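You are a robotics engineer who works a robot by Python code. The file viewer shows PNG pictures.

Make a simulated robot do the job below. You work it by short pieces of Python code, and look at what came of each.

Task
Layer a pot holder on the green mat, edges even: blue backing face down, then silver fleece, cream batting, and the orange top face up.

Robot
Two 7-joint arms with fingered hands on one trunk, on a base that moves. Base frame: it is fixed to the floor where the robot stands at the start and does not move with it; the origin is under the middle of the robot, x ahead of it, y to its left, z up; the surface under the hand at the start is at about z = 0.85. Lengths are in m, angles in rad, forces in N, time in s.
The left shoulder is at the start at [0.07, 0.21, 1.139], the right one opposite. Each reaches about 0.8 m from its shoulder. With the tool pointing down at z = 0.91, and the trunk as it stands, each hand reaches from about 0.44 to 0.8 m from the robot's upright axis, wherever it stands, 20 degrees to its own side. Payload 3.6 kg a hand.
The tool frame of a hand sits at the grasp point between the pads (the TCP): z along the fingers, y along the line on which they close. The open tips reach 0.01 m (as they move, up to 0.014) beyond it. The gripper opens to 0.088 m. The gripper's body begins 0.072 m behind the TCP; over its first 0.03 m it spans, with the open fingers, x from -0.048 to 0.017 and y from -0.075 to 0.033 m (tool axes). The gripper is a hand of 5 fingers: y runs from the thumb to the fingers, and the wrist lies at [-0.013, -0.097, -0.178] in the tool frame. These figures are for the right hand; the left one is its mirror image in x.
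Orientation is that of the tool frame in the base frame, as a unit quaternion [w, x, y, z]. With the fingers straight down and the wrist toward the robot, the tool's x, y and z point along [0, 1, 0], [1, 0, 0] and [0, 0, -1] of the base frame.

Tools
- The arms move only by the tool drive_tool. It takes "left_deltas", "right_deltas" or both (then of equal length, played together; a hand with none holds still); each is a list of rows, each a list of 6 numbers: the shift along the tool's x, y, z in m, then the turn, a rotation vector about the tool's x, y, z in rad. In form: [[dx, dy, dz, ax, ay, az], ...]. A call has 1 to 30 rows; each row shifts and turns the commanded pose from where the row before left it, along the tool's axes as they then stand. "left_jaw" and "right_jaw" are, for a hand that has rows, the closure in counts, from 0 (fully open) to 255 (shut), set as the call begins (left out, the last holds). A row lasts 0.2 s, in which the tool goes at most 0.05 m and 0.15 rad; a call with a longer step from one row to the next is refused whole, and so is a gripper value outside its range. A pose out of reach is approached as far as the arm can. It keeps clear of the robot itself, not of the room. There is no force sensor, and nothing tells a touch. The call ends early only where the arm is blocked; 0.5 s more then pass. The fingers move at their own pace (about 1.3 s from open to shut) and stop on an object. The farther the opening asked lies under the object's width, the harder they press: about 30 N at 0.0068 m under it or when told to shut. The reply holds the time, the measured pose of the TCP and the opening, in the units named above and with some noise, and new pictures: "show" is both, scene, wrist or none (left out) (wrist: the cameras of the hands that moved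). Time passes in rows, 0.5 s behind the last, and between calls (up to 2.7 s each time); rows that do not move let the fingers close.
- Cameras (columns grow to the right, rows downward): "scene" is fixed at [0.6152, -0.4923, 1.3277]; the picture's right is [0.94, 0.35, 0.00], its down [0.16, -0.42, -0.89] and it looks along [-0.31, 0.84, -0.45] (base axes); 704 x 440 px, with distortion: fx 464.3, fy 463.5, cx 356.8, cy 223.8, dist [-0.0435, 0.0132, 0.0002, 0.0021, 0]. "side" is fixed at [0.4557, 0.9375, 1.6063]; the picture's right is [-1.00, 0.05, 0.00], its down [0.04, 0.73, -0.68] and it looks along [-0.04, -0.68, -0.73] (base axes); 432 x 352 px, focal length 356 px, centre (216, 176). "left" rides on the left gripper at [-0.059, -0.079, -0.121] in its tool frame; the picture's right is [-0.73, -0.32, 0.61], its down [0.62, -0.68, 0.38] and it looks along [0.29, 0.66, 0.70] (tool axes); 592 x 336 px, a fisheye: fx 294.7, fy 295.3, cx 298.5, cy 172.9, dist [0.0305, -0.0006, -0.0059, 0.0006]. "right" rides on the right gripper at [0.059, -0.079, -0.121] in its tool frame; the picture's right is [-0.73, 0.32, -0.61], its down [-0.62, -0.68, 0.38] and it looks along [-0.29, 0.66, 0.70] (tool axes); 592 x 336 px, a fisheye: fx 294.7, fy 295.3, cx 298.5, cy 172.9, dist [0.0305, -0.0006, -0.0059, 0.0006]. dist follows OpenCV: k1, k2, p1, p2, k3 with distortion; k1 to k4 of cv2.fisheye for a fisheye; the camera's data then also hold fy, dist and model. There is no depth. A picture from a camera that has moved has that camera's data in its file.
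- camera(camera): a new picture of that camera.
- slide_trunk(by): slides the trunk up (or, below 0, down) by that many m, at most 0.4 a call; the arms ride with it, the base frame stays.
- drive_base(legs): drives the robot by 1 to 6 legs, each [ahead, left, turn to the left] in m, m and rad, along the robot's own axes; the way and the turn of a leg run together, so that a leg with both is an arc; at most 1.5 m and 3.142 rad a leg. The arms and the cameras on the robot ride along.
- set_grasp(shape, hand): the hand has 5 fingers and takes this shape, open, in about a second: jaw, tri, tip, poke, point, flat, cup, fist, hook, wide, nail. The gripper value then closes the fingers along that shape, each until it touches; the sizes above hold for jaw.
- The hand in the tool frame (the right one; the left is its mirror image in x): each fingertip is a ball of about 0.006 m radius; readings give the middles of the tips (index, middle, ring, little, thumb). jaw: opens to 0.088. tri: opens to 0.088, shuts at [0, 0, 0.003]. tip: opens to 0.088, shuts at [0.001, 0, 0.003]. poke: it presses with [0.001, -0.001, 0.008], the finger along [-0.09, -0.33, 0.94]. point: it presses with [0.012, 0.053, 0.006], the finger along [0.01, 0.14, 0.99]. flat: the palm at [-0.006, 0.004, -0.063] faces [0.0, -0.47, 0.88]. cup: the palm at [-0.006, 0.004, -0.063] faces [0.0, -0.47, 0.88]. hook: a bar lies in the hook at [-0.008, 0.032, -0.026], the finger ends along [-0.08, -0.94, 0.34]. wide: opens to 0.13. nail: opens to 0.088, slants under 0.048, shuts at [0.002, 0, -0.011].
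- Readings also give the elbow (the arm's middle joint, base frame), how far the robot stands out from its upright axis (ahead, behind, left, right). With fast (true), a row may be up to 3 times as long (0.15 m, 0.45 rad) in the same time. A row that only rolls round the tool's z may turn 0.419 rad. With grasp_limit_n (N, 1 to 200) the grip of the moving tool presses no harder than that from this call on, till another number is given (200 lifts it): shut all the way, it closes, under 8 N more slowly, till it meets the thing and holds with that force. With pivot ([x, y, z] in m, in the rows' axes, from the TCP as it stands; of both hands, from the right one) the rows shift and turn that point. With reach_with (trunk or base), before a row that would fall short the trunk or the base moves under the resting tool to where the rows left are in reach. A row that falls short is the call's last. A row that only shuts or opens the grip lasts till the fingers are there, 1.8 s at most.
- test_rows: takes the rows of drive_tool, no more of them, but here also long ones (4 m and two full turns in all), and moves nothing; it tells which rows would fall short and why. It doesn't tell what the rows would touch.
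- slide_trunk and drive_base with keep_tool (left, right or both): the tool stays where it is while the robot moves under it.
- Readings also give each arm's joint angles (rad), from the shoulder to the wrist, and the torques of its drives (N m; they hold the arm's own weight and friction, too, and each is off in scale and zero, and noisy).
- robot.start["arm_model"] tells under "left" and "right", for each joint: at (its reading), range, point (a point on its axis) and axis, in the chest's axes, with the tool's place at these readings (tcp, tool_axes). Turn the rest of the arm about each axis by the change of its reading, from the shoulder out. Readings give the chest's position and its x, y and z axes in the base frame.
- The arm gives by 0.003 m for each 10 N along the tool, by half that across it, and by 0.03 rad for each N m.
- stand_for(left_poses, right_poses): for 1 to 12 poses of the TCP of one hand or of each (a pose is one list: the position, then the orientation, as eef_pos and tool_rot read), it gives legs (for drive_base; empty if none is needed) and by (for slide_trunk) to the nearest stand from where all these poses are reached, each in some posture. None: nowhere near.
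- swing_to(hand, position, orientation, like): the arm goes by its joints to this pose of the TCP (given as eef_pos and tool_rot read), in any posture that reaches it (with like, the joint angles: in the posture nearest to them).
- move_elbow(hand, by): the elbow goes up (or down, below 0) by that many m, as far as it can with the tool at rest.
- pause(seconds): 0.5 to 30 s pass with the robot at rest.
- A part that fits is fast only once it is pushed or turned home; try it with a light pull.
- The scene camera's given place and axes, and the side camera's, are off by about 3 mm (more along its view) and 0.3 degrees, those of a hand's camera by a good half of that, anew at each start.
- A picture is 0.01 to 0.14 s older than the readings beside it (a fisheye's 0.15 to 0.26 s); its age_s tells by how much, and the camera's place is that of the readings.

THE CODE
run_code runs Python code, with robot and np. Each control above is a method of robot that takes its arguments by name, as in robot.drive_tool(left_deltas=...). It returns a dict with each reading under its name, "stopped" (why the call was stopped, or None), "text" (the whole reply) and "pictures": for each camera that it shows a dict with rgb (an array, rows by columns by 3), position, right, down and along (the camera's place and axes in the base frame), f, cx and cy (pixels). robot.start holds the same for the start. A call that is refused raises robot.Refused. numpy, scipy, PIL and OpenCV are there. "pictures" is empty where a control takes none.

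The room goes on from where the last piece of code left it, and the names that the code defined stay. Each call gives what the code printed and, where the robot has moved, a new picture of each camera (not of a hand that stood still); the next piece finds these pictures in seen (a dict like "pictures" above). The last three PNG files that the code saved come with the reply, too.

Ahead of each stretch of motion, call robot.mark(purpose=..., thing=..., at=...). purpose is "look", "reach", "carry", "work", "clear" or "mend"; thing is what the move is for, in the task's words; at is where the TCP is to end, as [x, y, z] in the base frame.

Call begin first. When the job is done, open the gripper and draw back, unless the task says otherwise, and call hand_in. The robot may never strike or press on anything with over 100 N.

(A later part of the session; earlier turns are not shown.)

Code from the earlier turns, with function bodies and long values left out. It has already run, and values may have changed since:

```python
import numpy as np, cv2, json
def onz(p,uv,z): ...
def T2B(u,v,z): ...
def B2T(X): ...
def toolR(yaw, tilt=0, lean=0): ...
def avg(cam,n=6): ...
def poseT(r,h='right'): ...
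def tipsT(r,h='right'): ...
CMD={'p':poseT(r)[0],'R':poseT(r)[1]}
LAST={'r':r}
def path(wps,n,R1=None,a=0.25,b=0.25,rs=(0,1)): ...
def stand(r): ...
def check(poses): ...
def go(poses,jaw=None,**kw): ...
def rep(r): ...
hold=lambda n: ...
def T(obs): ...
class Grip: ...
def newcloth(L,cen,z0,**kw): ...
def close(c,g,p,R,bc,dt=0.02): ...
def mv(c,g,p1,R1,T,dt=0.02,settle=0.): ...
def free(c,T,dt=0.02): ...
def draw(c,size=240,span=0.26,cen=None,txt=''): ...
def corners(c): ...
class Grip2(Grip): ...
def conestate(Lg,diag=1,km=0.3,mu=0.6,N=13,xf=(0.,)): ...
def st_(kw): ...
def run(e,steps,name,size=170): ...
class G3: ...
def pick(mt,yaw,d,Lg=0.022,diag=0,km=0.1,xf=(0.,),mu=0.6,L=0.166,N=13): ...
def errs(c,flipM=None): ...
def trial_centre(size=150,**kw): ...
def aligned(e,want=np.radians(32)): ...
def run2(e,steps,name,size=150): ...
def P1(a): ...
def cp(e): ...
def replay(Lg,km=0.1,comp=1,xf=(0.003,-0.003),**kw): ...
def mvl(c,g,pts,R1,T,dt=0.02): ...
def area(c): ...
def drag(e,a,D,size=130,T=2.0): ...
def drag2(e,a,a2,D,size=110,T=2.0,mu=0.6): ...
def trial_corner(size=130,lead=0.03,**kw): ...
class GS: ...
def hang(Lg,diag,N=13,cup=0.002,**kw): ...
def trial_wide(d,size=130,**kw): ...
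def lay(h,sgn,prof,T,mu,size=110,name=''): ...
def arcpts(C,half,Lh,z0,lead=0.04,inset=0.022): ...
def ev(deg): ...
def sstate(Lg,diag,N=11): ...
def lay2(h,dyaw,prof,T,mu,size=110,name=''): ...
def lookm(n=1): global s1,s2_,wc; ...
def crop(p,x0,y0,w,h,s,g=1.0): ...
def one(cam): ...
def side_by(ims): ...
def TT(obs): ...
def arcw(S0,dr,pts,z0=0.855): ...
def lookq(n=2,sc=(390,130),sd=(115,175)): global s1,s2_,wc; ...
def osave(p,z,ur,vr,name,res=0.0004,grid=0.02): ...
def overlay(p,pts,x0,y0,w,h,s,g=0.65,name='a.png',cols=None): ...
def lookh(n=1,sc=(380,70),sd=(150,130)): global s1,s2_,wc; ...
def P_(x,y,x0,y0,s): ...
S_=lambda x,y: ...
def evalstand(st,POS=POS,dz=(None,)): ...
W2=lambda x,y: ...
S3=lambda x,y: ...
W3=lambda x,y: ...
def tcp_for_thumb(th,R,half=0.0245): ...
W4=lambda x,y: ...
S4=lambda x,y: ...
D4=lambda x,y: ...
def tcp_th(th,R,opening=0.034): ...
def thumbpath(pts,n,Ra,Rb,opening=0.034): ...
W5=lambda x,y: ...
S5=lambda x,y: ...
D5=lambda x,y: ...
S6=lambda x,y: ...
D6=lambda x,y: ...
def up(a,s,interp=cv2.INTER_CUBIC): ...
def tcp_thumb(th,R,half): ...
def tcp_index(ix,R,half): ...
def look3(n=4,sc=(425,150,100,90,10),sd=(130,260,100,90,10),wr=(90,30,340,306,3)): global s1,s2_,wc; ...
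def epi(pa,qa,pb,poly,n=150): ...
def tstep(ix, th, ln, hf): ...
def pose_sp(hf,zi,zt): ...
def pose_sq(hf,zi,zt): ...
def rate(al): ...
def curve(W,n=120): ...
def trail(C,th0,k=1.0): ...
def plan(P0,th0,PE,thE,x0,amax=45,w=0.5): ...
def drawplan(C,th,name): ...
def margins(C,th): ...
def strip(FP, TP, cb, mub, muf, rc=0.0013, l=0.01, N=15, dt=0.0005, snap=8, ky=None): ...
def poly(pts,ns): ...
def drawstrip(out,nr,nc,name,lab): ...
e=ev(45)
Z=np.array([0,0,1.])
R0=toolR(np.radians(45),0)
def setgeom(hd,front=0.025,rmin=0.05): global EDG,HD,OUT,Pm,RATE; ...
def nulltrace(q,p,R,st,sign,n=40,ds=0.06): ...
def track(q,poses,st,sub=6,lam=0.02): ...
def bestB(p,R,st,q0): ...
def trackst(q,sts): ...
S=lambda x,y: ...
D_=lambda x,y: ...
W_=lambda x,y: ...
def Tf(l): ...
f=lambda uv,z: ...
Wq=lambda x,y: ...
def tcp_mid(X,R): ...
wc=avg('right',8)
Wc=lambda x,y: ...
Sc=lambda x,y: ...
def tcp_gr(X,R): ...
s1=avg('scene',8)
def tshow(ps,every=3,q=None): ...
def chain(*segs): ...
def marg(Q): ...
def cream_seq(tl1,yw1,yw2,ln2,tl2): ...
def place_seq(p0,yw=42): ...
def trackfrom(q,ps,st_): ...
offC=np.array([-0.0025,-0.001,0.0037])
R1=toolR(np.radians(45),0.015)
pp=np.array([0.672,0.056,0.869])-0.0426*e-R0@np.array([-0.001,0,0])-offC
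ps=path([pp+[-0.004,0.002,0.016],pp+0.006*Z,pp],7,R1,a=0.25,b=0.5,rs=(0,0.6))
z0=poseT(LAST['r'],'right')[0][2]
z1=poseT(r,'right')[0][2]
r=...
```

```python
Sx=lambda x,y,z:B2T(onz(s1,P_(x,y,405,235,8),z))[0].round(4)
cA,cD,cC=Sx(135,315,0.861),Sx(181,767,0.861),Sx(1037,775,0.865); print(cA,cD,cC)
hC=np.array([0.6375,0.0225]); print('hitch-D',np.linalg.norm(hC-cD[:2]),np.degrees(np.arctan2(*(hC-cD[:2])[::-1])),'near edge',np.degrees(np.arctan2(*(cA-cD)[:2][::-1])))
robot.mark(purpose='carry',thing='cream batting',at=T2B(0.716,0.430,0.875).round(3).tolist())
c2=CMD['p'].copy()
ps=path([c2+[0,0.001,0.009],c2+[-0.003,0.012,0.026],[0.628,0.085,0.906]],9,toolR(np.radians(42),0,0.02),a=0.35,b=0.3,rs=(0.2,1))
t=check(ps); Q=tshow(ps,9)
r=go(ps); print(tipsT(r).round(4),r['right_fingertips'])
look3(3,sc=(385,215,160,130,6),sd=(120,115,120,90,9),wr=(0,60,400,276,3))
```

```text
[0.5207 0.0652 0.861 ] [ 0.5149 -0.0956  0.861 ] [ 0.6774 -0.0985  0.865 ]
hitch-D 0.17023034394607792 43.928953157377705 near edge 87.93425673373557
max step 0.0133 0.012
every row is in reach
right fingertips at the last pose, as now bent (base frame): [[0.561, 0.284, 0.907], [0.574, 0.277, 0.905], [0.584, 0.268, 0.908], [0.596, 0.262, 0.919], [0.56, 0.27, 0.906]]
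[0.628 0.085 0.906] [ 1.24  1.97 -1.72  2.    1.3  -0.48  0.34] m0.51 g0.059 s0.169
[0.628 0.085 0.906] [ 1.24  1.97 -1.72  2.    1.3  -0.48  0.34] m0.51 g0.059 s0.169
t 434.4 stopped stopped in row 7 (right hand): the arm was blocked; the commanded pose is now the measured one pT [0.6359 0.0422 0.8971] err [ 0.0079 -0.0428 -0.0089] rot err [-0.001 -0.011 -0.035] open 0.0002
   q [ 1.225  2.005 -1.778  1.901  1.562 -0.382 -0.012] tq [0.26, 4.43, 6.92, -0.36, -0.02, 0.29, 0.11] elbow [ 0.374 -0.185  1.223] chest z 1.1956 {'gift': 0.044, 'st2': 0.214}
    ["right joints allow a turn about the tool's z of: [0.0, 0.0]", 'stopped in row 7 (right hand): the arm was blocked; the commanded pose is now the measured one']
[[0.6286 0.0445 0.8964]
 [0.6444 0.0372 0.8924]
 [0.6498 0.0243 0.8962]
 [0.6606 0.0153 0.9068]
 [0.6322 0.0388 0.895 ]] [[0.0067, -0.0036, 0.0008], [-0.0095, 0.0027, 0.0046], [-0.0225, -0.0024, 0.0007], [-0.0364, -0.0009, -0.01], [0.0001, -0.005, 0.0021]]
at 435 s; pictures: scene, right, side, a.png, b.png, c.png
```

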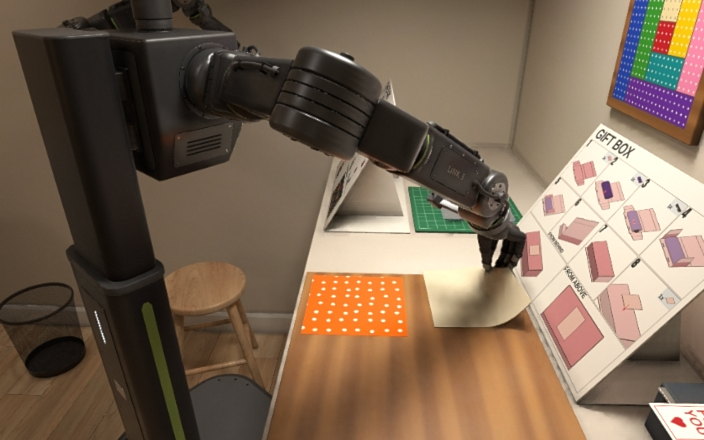

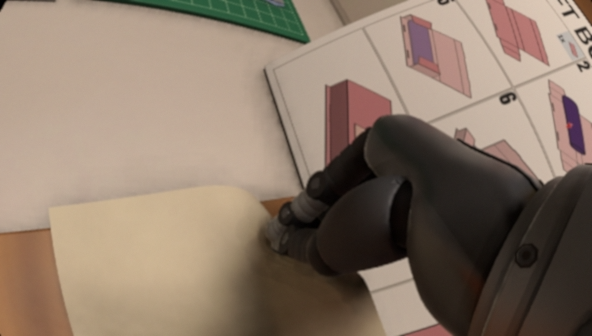

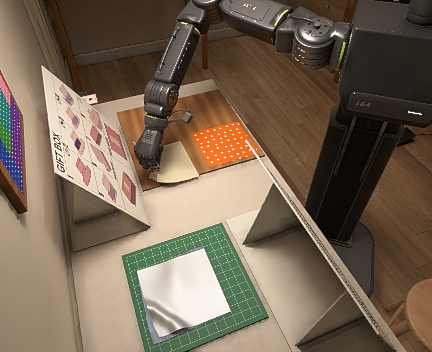

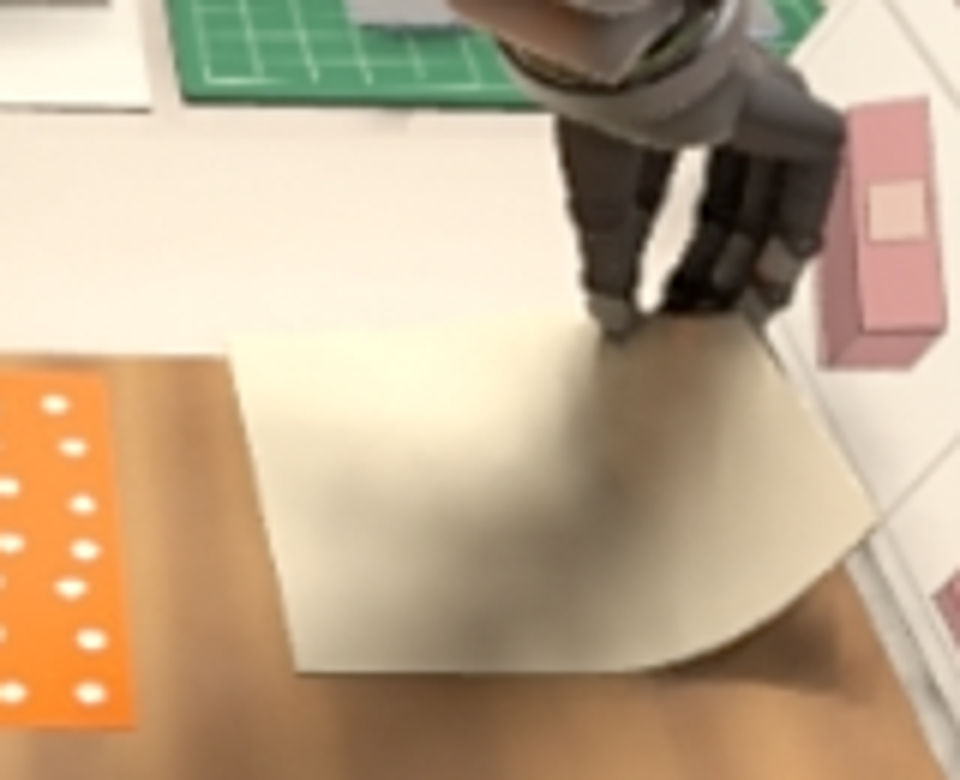

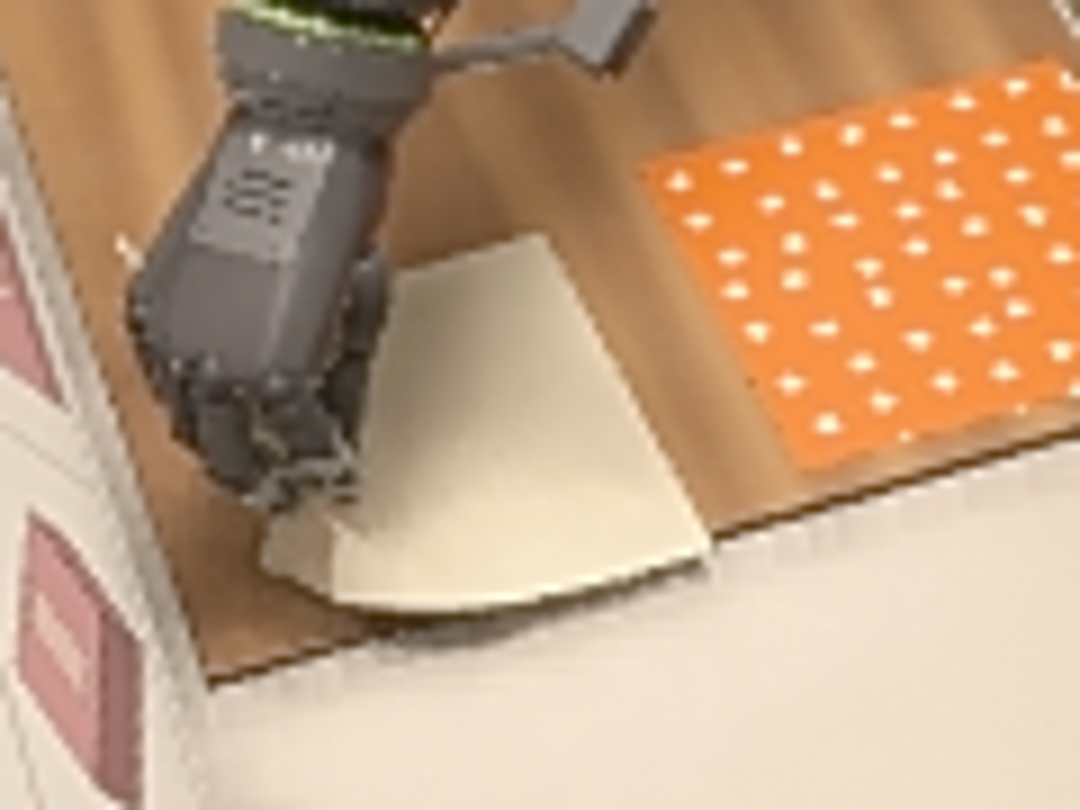

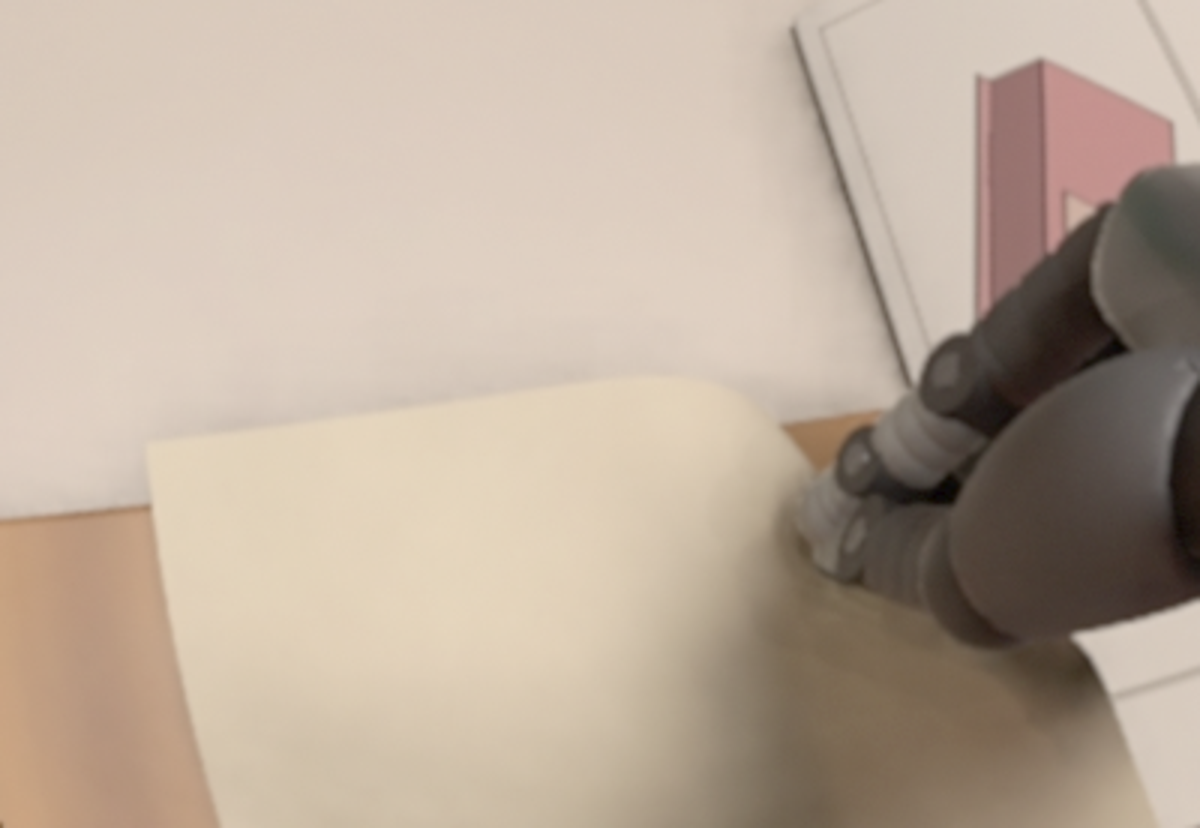

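```python
print(r['text'])
rr=robot.camera(camera='right'); print(rr['text'][:1500])
wc=avg('right',6); crop(wc,230,160,130,120,8,0.55).save('a.png')
s1=avg('scene',6); crop(s1,440,190,110,110,9,0.75).save('b.png'); s2_=avg('side',6); crop(s2_,125,130,60,60,16,0.7).save('c.png')
```

```text
clock: 434.4
left_eef_pos: [-0.2371, 0.6805, 1.1579]
left_tool_rot: [0.0, 0.181, 0.983, -0.001]
left_opening: 0.0879
left_shape: jaw
left_fingertips: [[-0.0047, 0.0484, 0.0016], [0.0081, 0.0497, 0.0029], [0.0235, 0.0508, 0.0], [0.0361, 0.0492, -0.0159], [-0.0003, -0.0503, 0.0011]]
left_joint angles: [0.017, 1.62, 0.449, 2.115, 1.511, -1.398, 0.576]
left_joint torques: [3.0, 12.93, 6.46, -0.71, -0.27, 0.32, 0.1]
left_elbow: [-0.4912, 0.4194, 1.2249]
right_eef_pos: [0.5888, 0.2438, 0.8971]
right_tool_rot: [-0.004, 0.236, 0.972, 0.002]
right_opening: 0.0002
right_shape: jaw
right_fingertips: [[0.0067, -0.0036, 0.0008], [-0.0095, 0.0027, 0.0046], [-0.0225, -0.0024, 0.0007], [-0.0364, -0.0009, -0.01], [0.0001, -0.005, 0.0021]]
right_joint angles: [1.225, 2.005, -1.778, 1.901, 1.562, -0.382, -0.012]
right_joint torques: [0.26, 4.43, 6.92, -0.36, -0.02, 0.29, 0.11]
right_elbow: [0.4135, -0.0551, 1.2231]
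right joints allow a turn about the tool's z of: [0.0, 0.0]
trunk travel left (down, up): [-0.731, 0.209]
robot x, y, heading: [-0.042, 0.1498, 1.208]
stands out: [0.494, 0.267, 0.582, 0.61]
chest position: [-0.041, 0.1476, 1.1956]
chest axes: [[0.355, 0.9349, -0.0009], [-0.9349, 0.355, 0.0004], [0.0007, 0.0007, 1.0]]
stopped in row 7 (right hand): the arm was blocked; the commanded pose is now the measured one
taken
at 435 s; pictures: a.png, b.png, c.png
```

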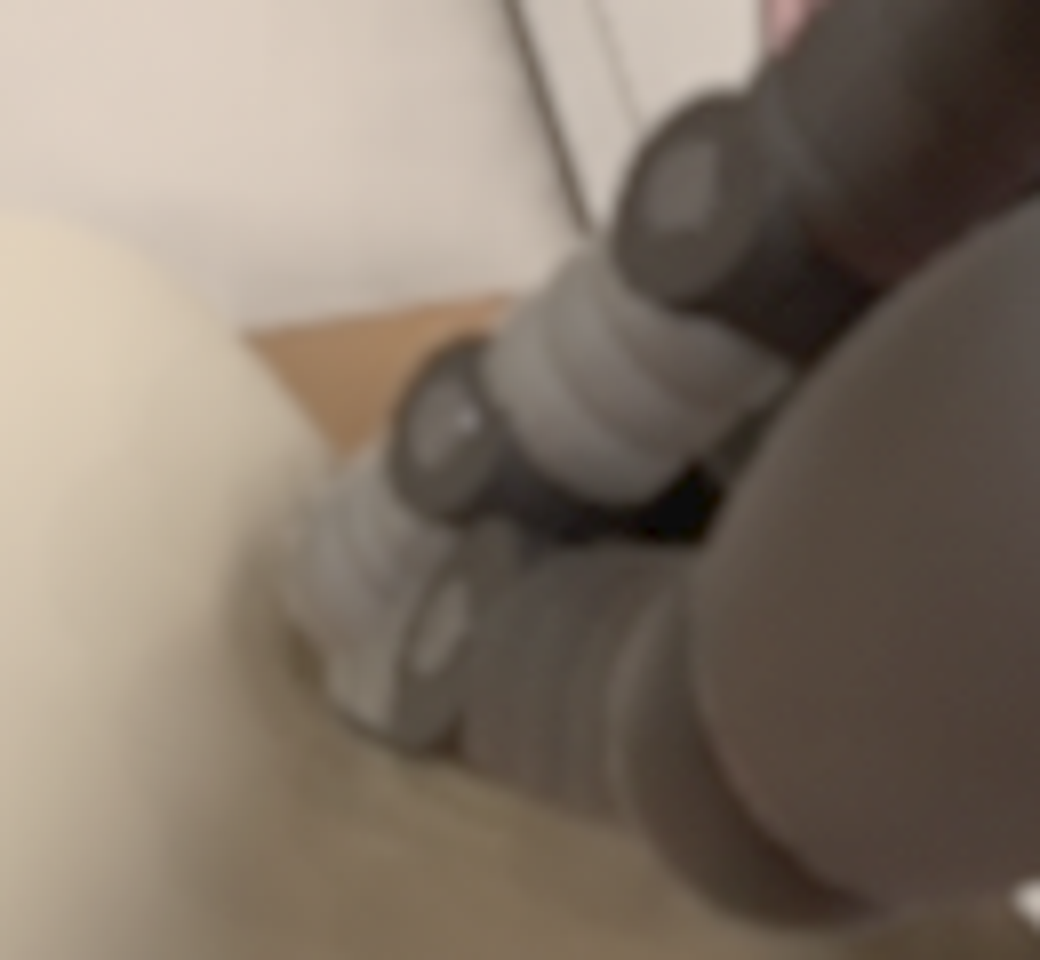

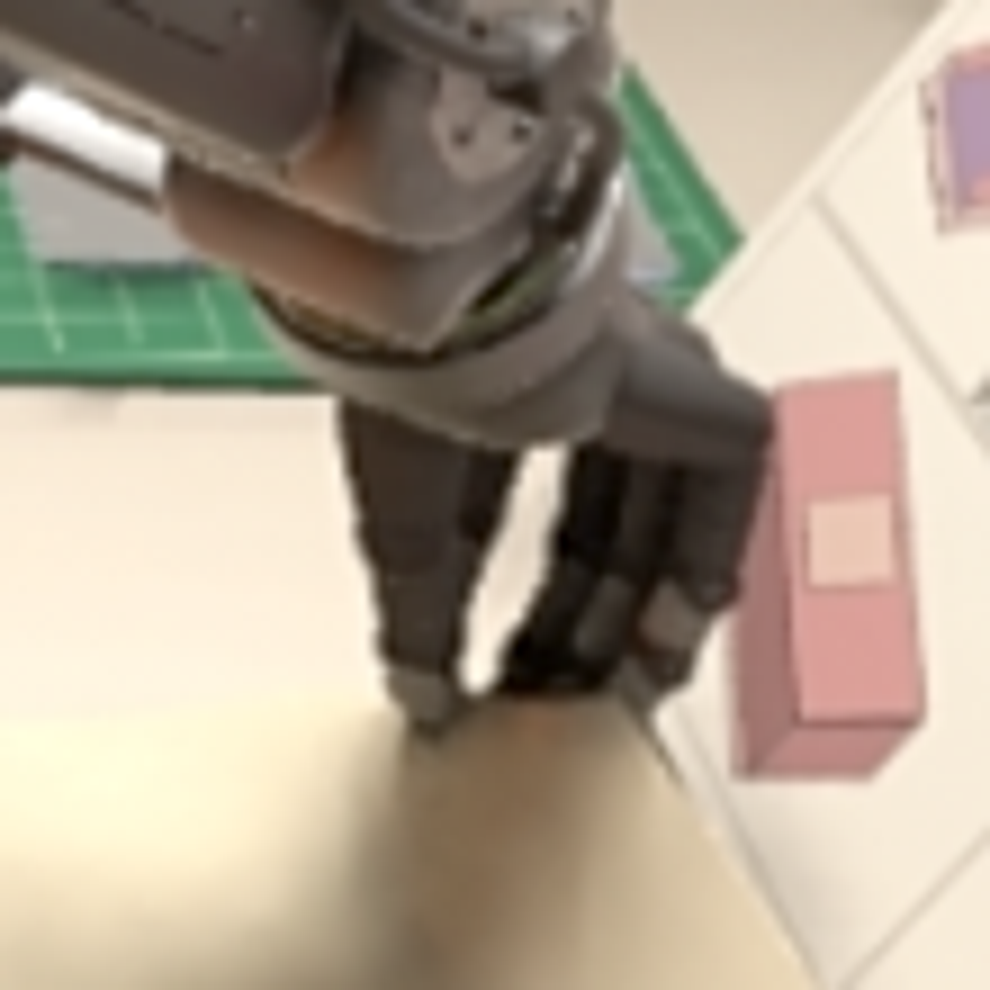

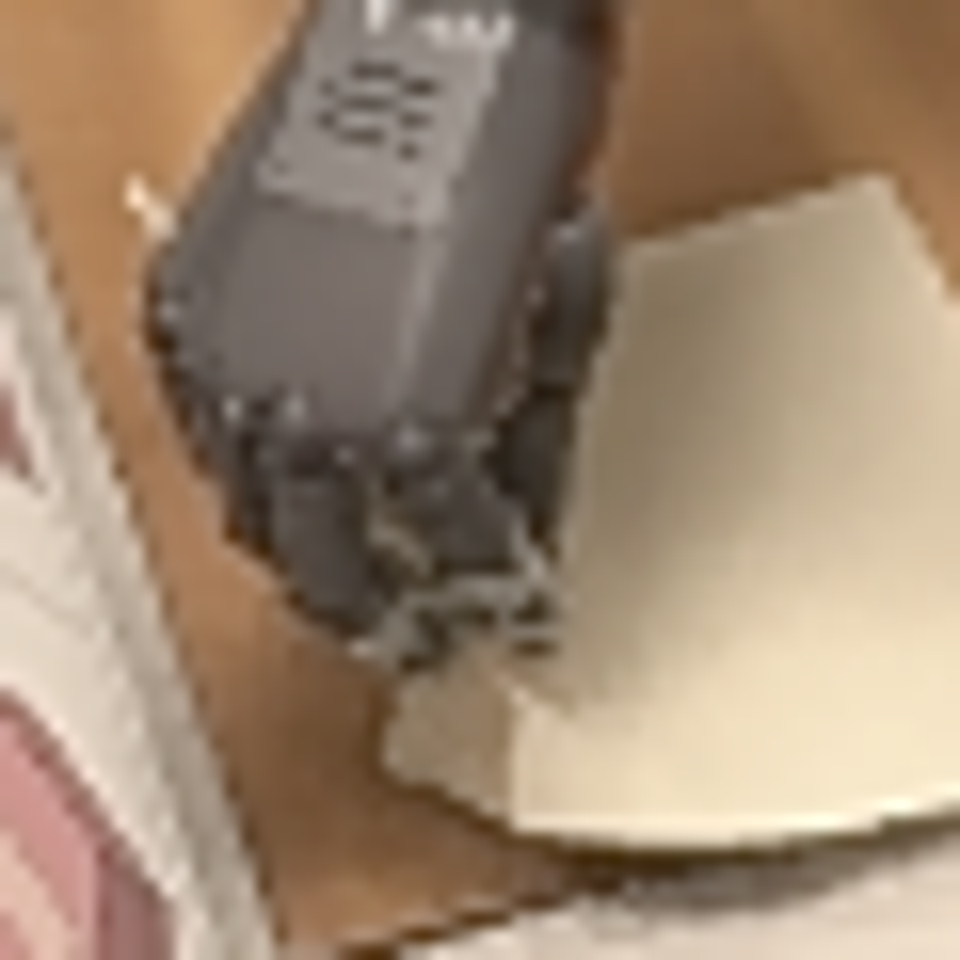

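```python
CMD['p'],CMD['R']=poseT(LAST['r'],'right')
ps=path([[0.630,0.07,0.905],[0.621,0.12,0.911]],9,toolR(np.radians(43),0,0.03),a=0.3,b=0.3)
t=check(ps); Q=tshow(ps,9)
r=go(ps); print(tipsT(r).round(4),r['right_fingertips'])
if r['stopped']: CMD['p'],CMD['R']=poseT(r,'right')
look3(3,sc=(385,205,160,130,6),sd=(120,125,120,90,9),wr=(0,60,400,276,3))
```

```text
max step 0.0128 0.004
every row is in reach
right fingertips at the last pose, as now bent (base frame): [[0.541, 0.313, 0.91], [0.558, 0.311, 0.906], [0.567, 0.301, 0.909], [0.58, 0.297, 0.92], [0.546, 0.309, 0.909]]
[0.621 0.12  0.911] [ 1.27  1.9  -1.72  2.03  1.17 -0.53  0.5 ] m0.48 g0.064 s0.137
[0.621 0.12  0.911] [ 1.27  1.9  -1.72  2.03  1.17 -0.53  0.5 ] m0.48 g0.064 s0.137
t 437.0 stopped None pT [0.6217 0.121  0.9106] err [ 0.0007  0.001  -0.0004] rot err [-0.004  0.002 -0.003] open 0.0002
   q [ 1.244  1.895 -1.702  2.03   1.164 -0.51   0.508] tq [3.1, 3.23, 6.46, -0.3, -0.01, 0.35, 0.07] elbow [ 0.402 -0.172  1.215] chest z 1.1956 {'gift': 0.063, 'st2': 0.138}
    ["right joints allow a turn about the tool's z of: [1.047, 0.0]"]
[[0.6145 0.1234 0.91  ]
 [0.6301 0.116  0.9057]
 [0.6353 0.1029 0.9092]
 [0.6461 0.0935 0.9194]
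 [0.6179 0.1177 0.9085]] [[0.0067, -0.0036, 0.0008], [-0.0095, 0.0027, 0.0046], [-0.0225, -0.0024, 0.0007], [-0.0364, -0.0009, -0.01], [0.0001, -0.005, 0.0021]]
at 437 s; pictures: scene, right, side, a.png, b.png, c.png
```

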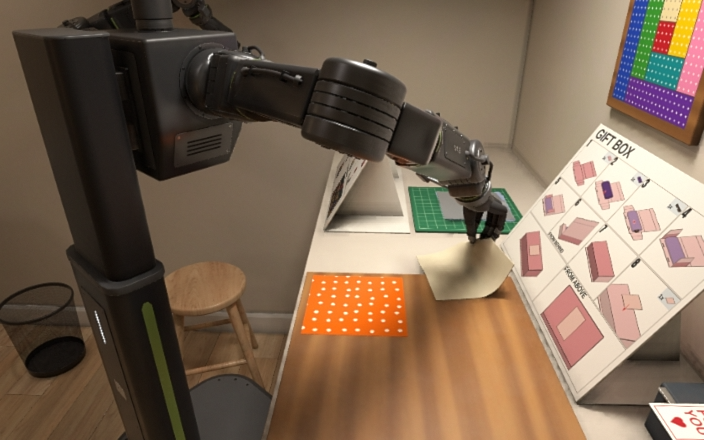

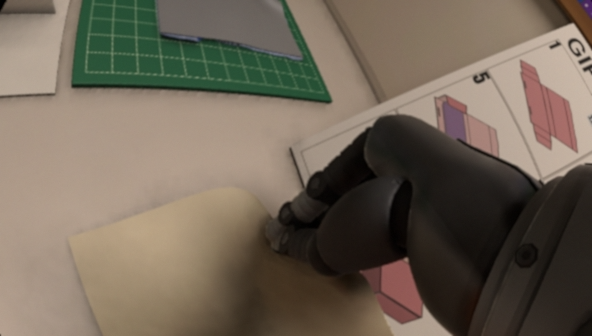

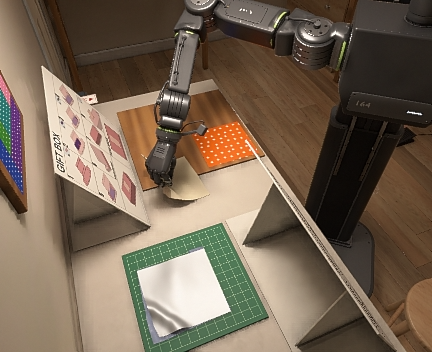

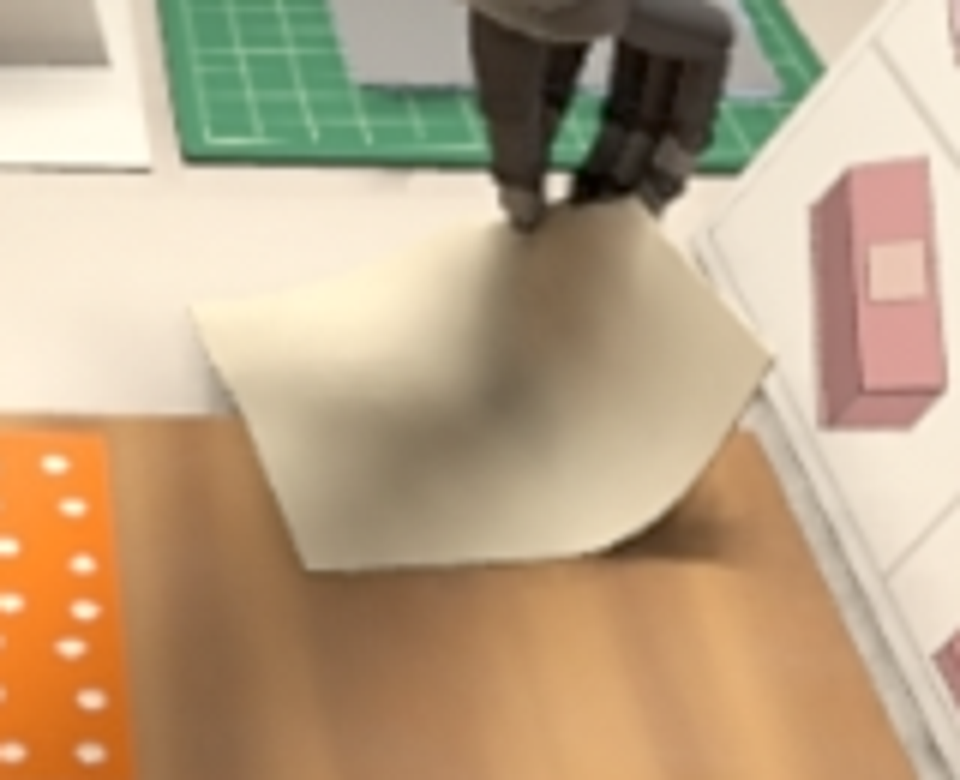

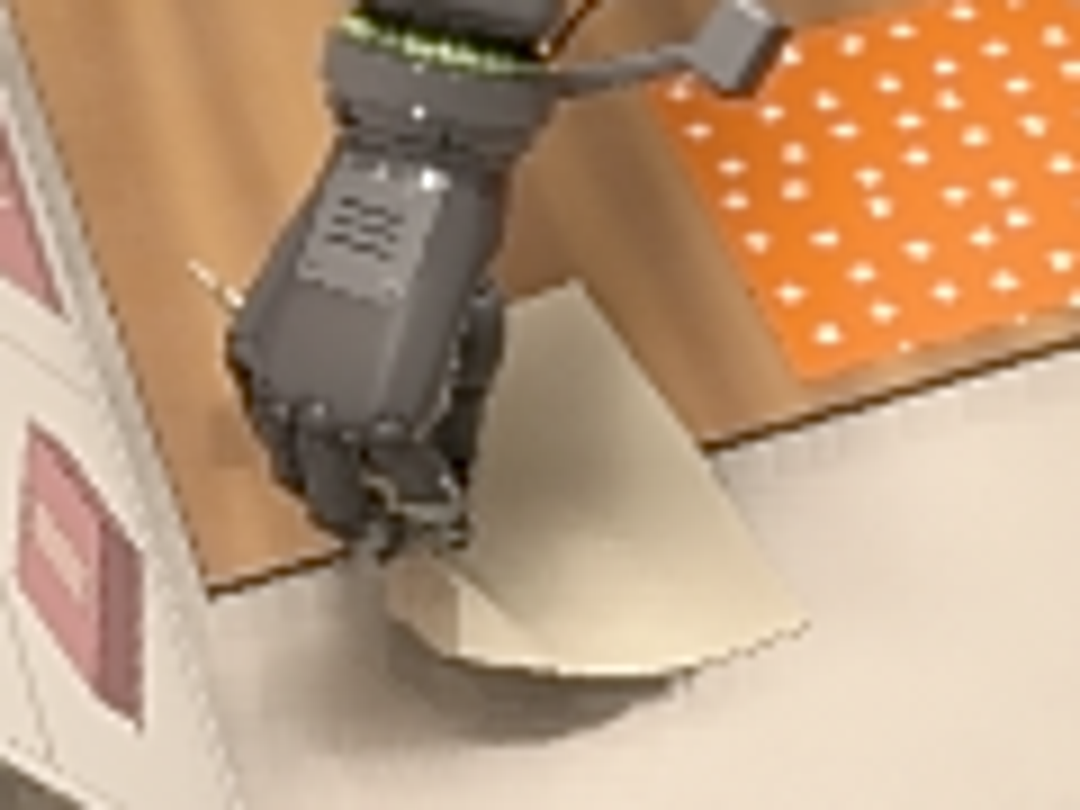

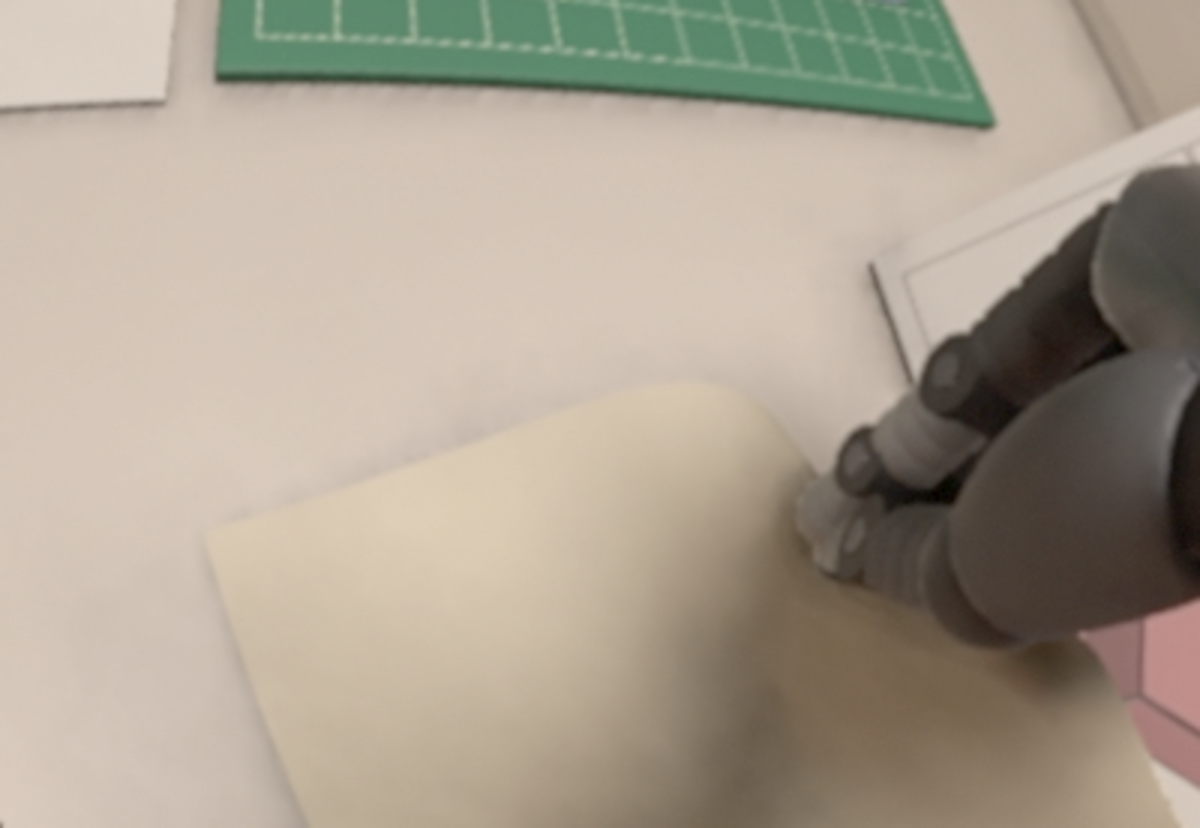

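```python
S=lambda x,y:(s1,P_(x,y,385,205,6)); D_=lambda x,y:(s2_,P_(x,y,120,125,9)); W_=lambda x,y:(wc,P_(x,y,0,60,3))
print('A',Tf([S(187,305),D_(810,625),W_(205,535)]),'C',Tf([S(776,358),D_(188,260)]),'D',Tf([S(307,570),D_(579,282)]))
for z in (0.88,0.89,0.90): print(B2T(onz(*D_(390,612),z)).round(3))
for ln,zz in ((0.25,0.93),(0.35,0.935)):
    ps=path([[0.617,0.19,0.925],[0.622,0.265,zz]],12,toolR(np.radians(45),0,ln),a=0.25,b=0.3,rs=(0,0.7))
    t=check(ps); Q=tshow(ps,6)
    sv=dict(CMD); CMD['p'],CMD['R']=ps[-1]
    ps2=path([[0.630,0.30,zz],[0.642,0.345,zz],[0.662,0.383,zz],[0.686,0.406,zz-0.005]],12,toolR(np.radians(40),0,ln)); tshow(ps2,4,Q[-1]); CMD.update(sv)
```

```text
A [0.5153 0.1493 0.8512] C [ 0.662  -0.0004  0.9249] D [ 0.5364 -0.012   0.8596]
[[0.636 0.122 0.88 ]]
[[0.638 0.13  0.89 ]]
[[0.639 0.139 0.9  ]]
max step 0.0169 0.037
every row is in reach
right fingertips at the last pose, as now bent (base frame): [[0.495, 0.45, 0.931], [0.511, 0.449, 0.923], [0.521, 0.44, 0.924], [0.536, 0.435, 0.932], [0.5, 0.447, 0.929]]
[0.617 0.194 0.925] [ 1.28  1.74 -1.65  1.97  1.35 -0.55  0.5 ] m0.54 g0.070 s0.092
[0.622 0.265 0.93 ] [ 1.31  1.55 -1.62  1.88  1.33 -0.59  0.62] m0.63 g0.082 s0.064
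[0.622 0.265 0.93 ] [ 1.31  1.55 -1.62  1.88  1.33 -0.59  0.62] m0.63 g0.082 s0.064
[0.632 0.308 0.93 ] [ 1.32  1.42 -1.61  1.8   1.25 -0.64  0.73] m0.71 g0.101 s0.070
[0.656 0.374 0.93 ] [ 1.35  1.19 -1.59  1.59  1.23 -0.69  0.79] m0.73 g0.127 s0.077
[0.686 0.406 0.925] [ 1.35  1.06 -1.58  1.37  1.31 -0.68  0.7 ] m0.73 g0.131 s0.085
[0.686 0.406 0.925] [ 1.35  1.06 -1.58  1.37  1.31 -0.68  0.7 ] m0.73 g0.131 s0.085
max step 0.0169 0.053
every row is in reach
right fingertips at the last pose, as now bent (base frame): [[0.496, 0.45, 0.937], [0.51, 0.45, 0.928], [0.521, 0.44, 0.927], [0.536, 0.435, 0.933], [0.5, 0.447, 0.934]]
[0.617 0.195 0.926] [ 1.28  1.74 -1.66  1.93  1.52 -0.51  0.37] m0.58 g0.069 s0.100
[0.622 0.265 0.935] [ 1.31  1.56 -1.63  1.84  1.54 -0.54  0.46] m0.67 g0.082 s0.072
[0.622 0.265 0.935] [ 1.31  1.56 -1.63  1.84  1.54 -0.54  0.46] m0.67 g0.082 s0.072
[0.632 0.308 0.935] [ 1.33  1.43 -1.62  1.76  1.44 -0.57  0.61] m0.75 g0.094 s0.074
[0.656 0.374 0.935] [ 1.35  1.22 -1.6   1.56  1.39 -0.61  0.7 ] m0.80 g0.119 s0.088
[0.686 0.406 0.93 ] [ 1.35  1.08 -1.59  1.35  1.48 -0.62  0.6 ] m0.80 g0.118 s0.095
[0.686 0.406 0.93 ] [ 1.35  1.08 -1.59  1.35  1.48 -0.62  0.6 ] m0.80 g0.118 s0.095
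at 437 s; pictures: scene, side
```

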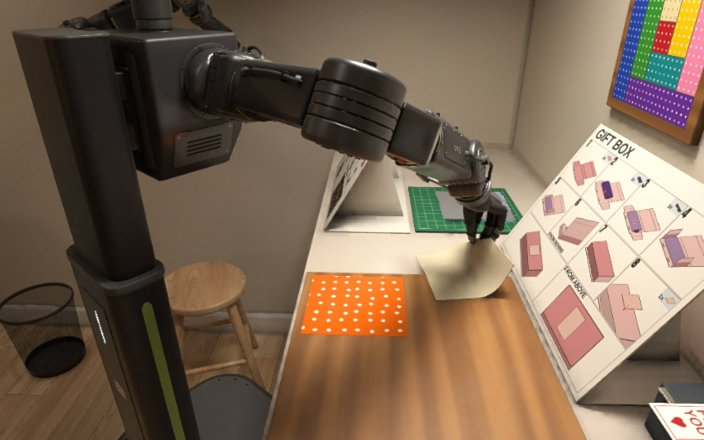

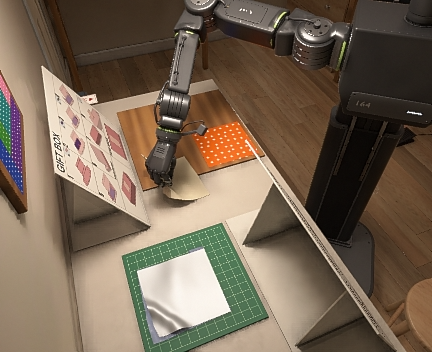

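```python
ps=path([[0.620,0.175,0.925],[0.625,0.235,0.933]],11,toolR(np.radians(45),0,0.30),a=0.25,b=0.3,rs=(0,0.75))
t=check(ps)
r=go(ps); print(tipsT(r).round(4),r['right_fingertips'])
if r['stopped']: CMD['p'],CMD['R']=poseT(r,'right')
look3(3,sc=(370,165,170,125,6),sd=(110,150,150,150,7),wr=(0,0,400,336,3))
```

```text
max step 0.0147 0.046
every row is in reach
right fingertips at the last pose, as now bent (base frame): [[0.508, 0.423, 0.934], [0.523, 0.422, 0.926], [0.534, 0.413, 0.926], [0.549, 0.407, 0.932], [0.512, 0.42, 0.932]]
t 439.7 stopped None pT [0.6246 0.2355 0.9336] err [-0.0004  0.0005  0.0006] rot err [-0.005 -0.002 -0.001] open 0.0002
   q [ 1.269  1.642 -1.593  1.88   1.517 -0.546  0.429] tq [6.21, 2.8, 7.43, 0.04, 0.01, 0.4, 0.11] elbow [ 0.455 -0.12   1.193] chest z 1.1966 {'gift': 0.071, 'st2': 0.08}
    ["right joints allow a turn about the tool's z of: [1.222, 0.0]"]
[[0.6173 0.2376 0.9348]
 [0.632  0.2319 0.9264]
 [0.6379 0.2187 0.9263]
 [0.6506 0.2082 0.9325]
 [0.6205 0.2325 0.9316]] [[0.0067, -0.0036, 0.0008], [-0.0095, 0.0027, 0.0046], [-0.0225, -0.0024, 0.0007], [-0.0364, -0.0009, -0.01], [0.0001, -0.005, 0.0021]]
at 440 s; pictures: scene, right, side, a.png, b.png, c.png
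```

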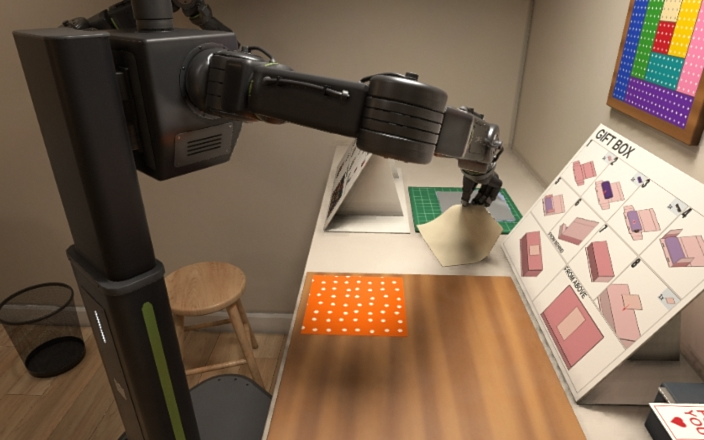

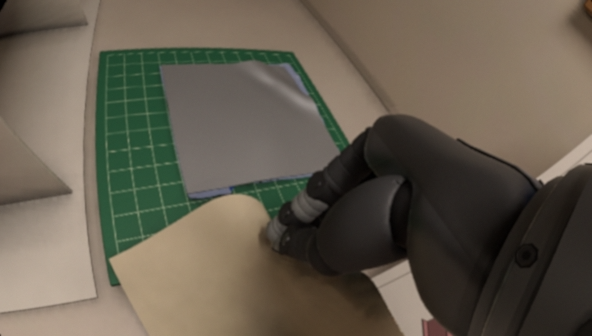

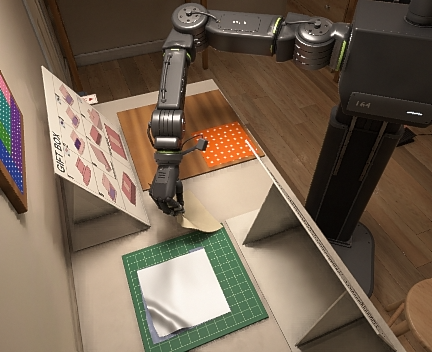

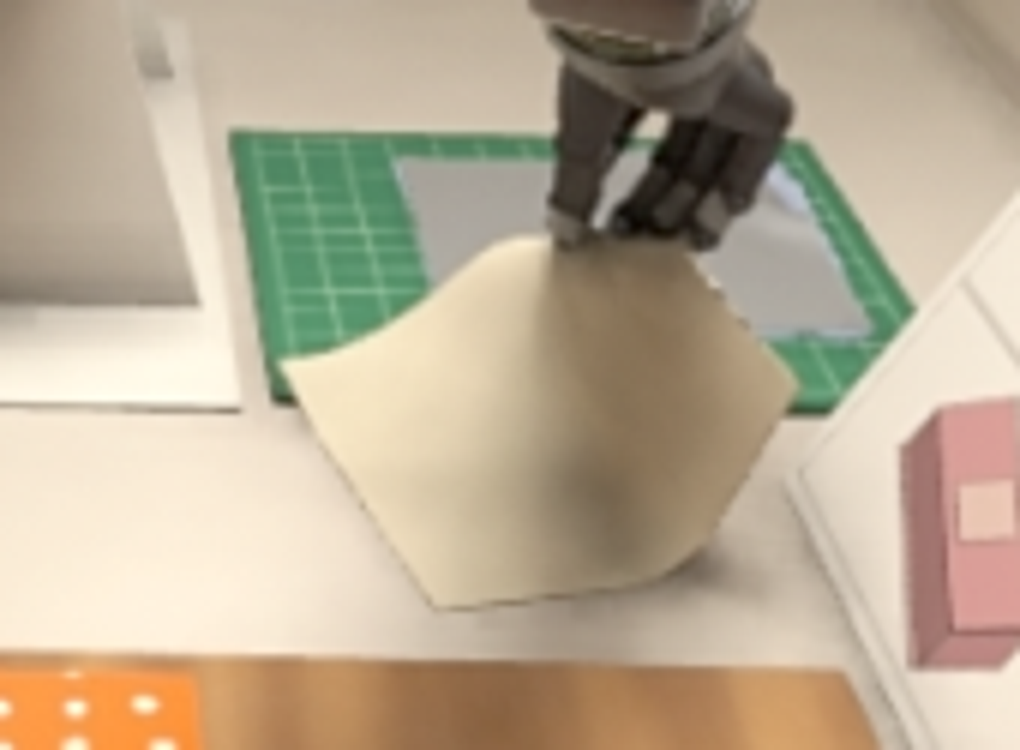

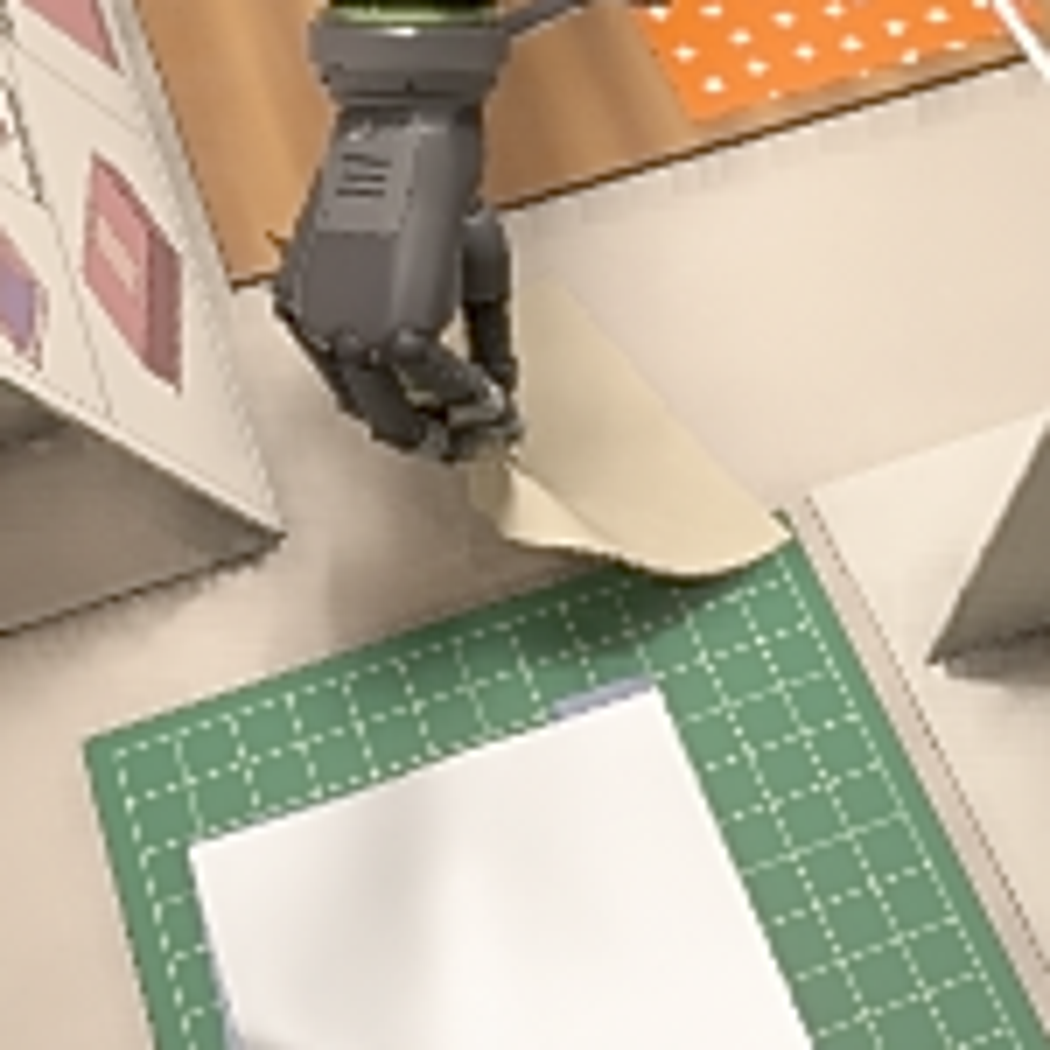

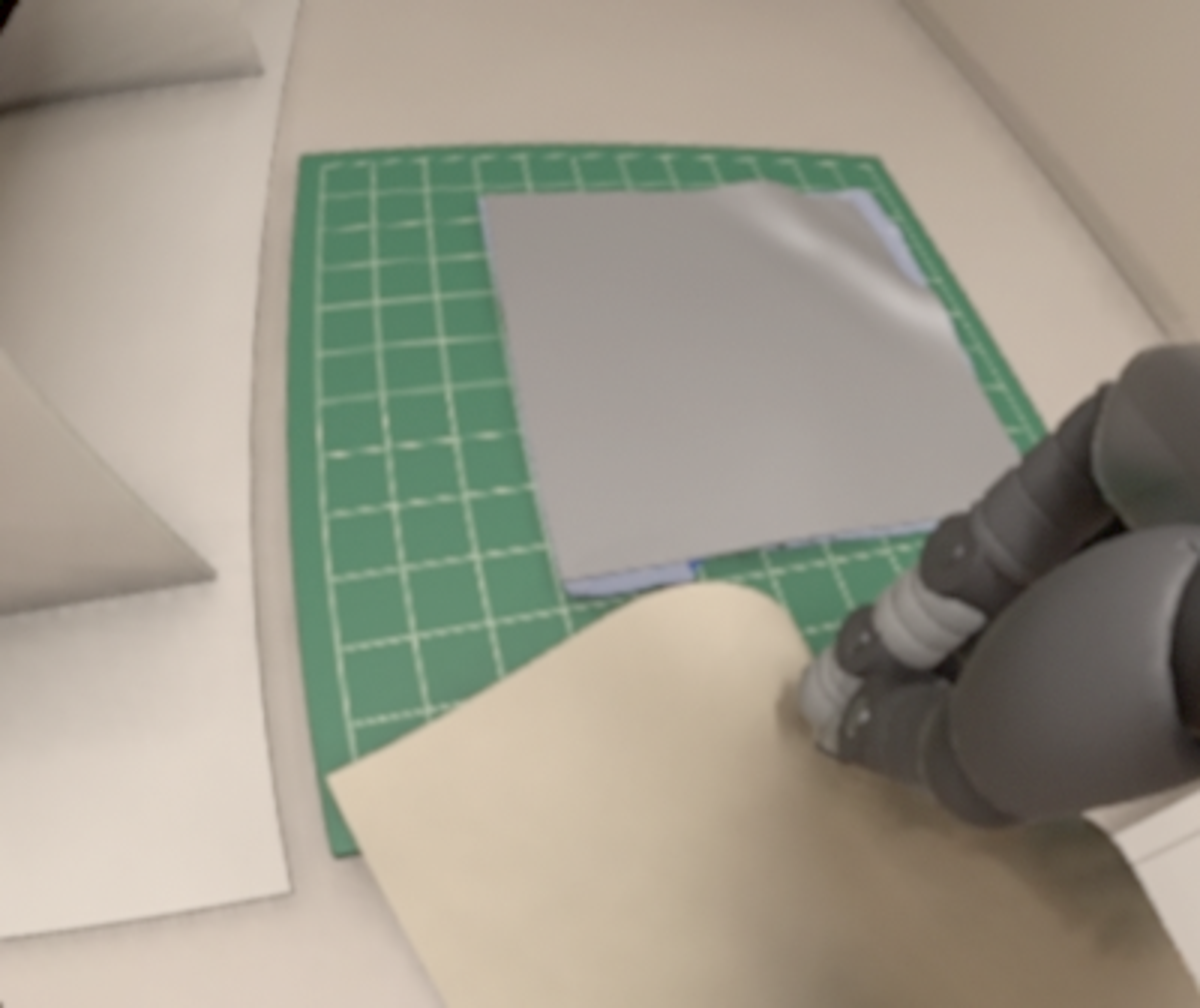

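```python
S=lambda x,y:(s1,P_(x,y,370,165,6)); D_=lambda x,y:(s2_,P_(x,y,110,150,7)); W_=lambda x,y:(wc,P_(x,y,0,0,3))
print('A',Tf([S(280,360),D_(794,532),W_(326,777)]),'C',Tf([S(799,382),D_(268,228)]),'D',Tf([S(436,608),D_(553,277)]))
ps=path([[0.623,0.29,0.936],[0.632,0.343,0.938],[0.655,0.380,0.937],[0.678,0.400,0.932]],16,toolR(np.radians(38),0,0.33),a=0.2,b=0.3,rs=(0.2,0.9))
t=check(ps); Q=tshow(ps,4)
r=go(ps); print(tipsT(r).round(4),r['right_fingertips'])
if r['stopped']: CMD['p'],CMD['R']=poseT(r,'right')
look3(4,sc=(400,150,140,100,7),sd=(110,210,150,142,7),wr=(0,0,400,336,3))
```

```text
A [0.5253 0.2665 0.8619] C [0.671  0.1174 0.9318] D [0.5642 0.1112 0.8511]
max step 0.0153 0.015
every row is in reach
right fingertips at the last pose, as now bent (base frame): [[0.505, 0.597, 0.934], [0.52, 0.595, 0.925], [0.529, 0.584, 0.925], [0.544, 0.577, 0.931], [0.509, 0.593, 0.931]]
[0.623 0.272 0.935] [ 1.28  1.55 -1.58  1.86  1.41 -0.58  0.57] m0.65 g0.088 s0.063
[0.629 0.332 0.938] [ 1.31  1.37 -1.56  1.78  1.26 -0.65  0.81] m0.73 g0.116 s0.064
[0.659 0.384 0.937] [ 1.33  1.19 -1.54  1.58  1.26 -0.67  0.84] m0.74 g0.130 s0.079
[0.678 0.4   0.932] [ 1.33  1.11 -1.54  1.44  1.32 -0.66  0.76] m0.75 g0.130 s0.087
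[0.678 0.4   0.932] [ 1.33  1.11 -1.54  1.44  1.32 -0.66  0.76] m0.75 g0.130 s0.087
t 443.8 stopped None pT [0.6772 0.4006 0.9331] err [-0.0008  0.0006  0.0011] rot err [-0.003  0.004  0.   ] open 0.0002
   q [ 1.361  1.115 -1.585  1.443  1.344 -0.649  0.761] tq [14.81, 2.3, 7.57, -0.08, -0.1, 0.31, 0.1] elbow [0.515 0.028 1.16 ] chest z 1.1942 {'gift': 0.129, 'st2': 0.088}
    ["right joints allow a turn about the tool's z of: [1.745, -0.175]"]
[[0.6703 0.4036 0.9345]
 [0.6839 0.3964 0.9256]
 [0.6882 0.3826 0.9251]
 [0.6996 0.3704 0.9306]
 [0.6728 0.3982 0.9311]] [[0.0067, -0.0036, 0.0008], [-0.0095, 0.0027, 0.0046], [-0.0225, -0.0024, 0.0007], [-0.0364, -0.0009, -0.01], [0.0001, -0.005, 0.0021]]
at 444 s; pictures: scene, right, side, a.png, b.png, c.png
```

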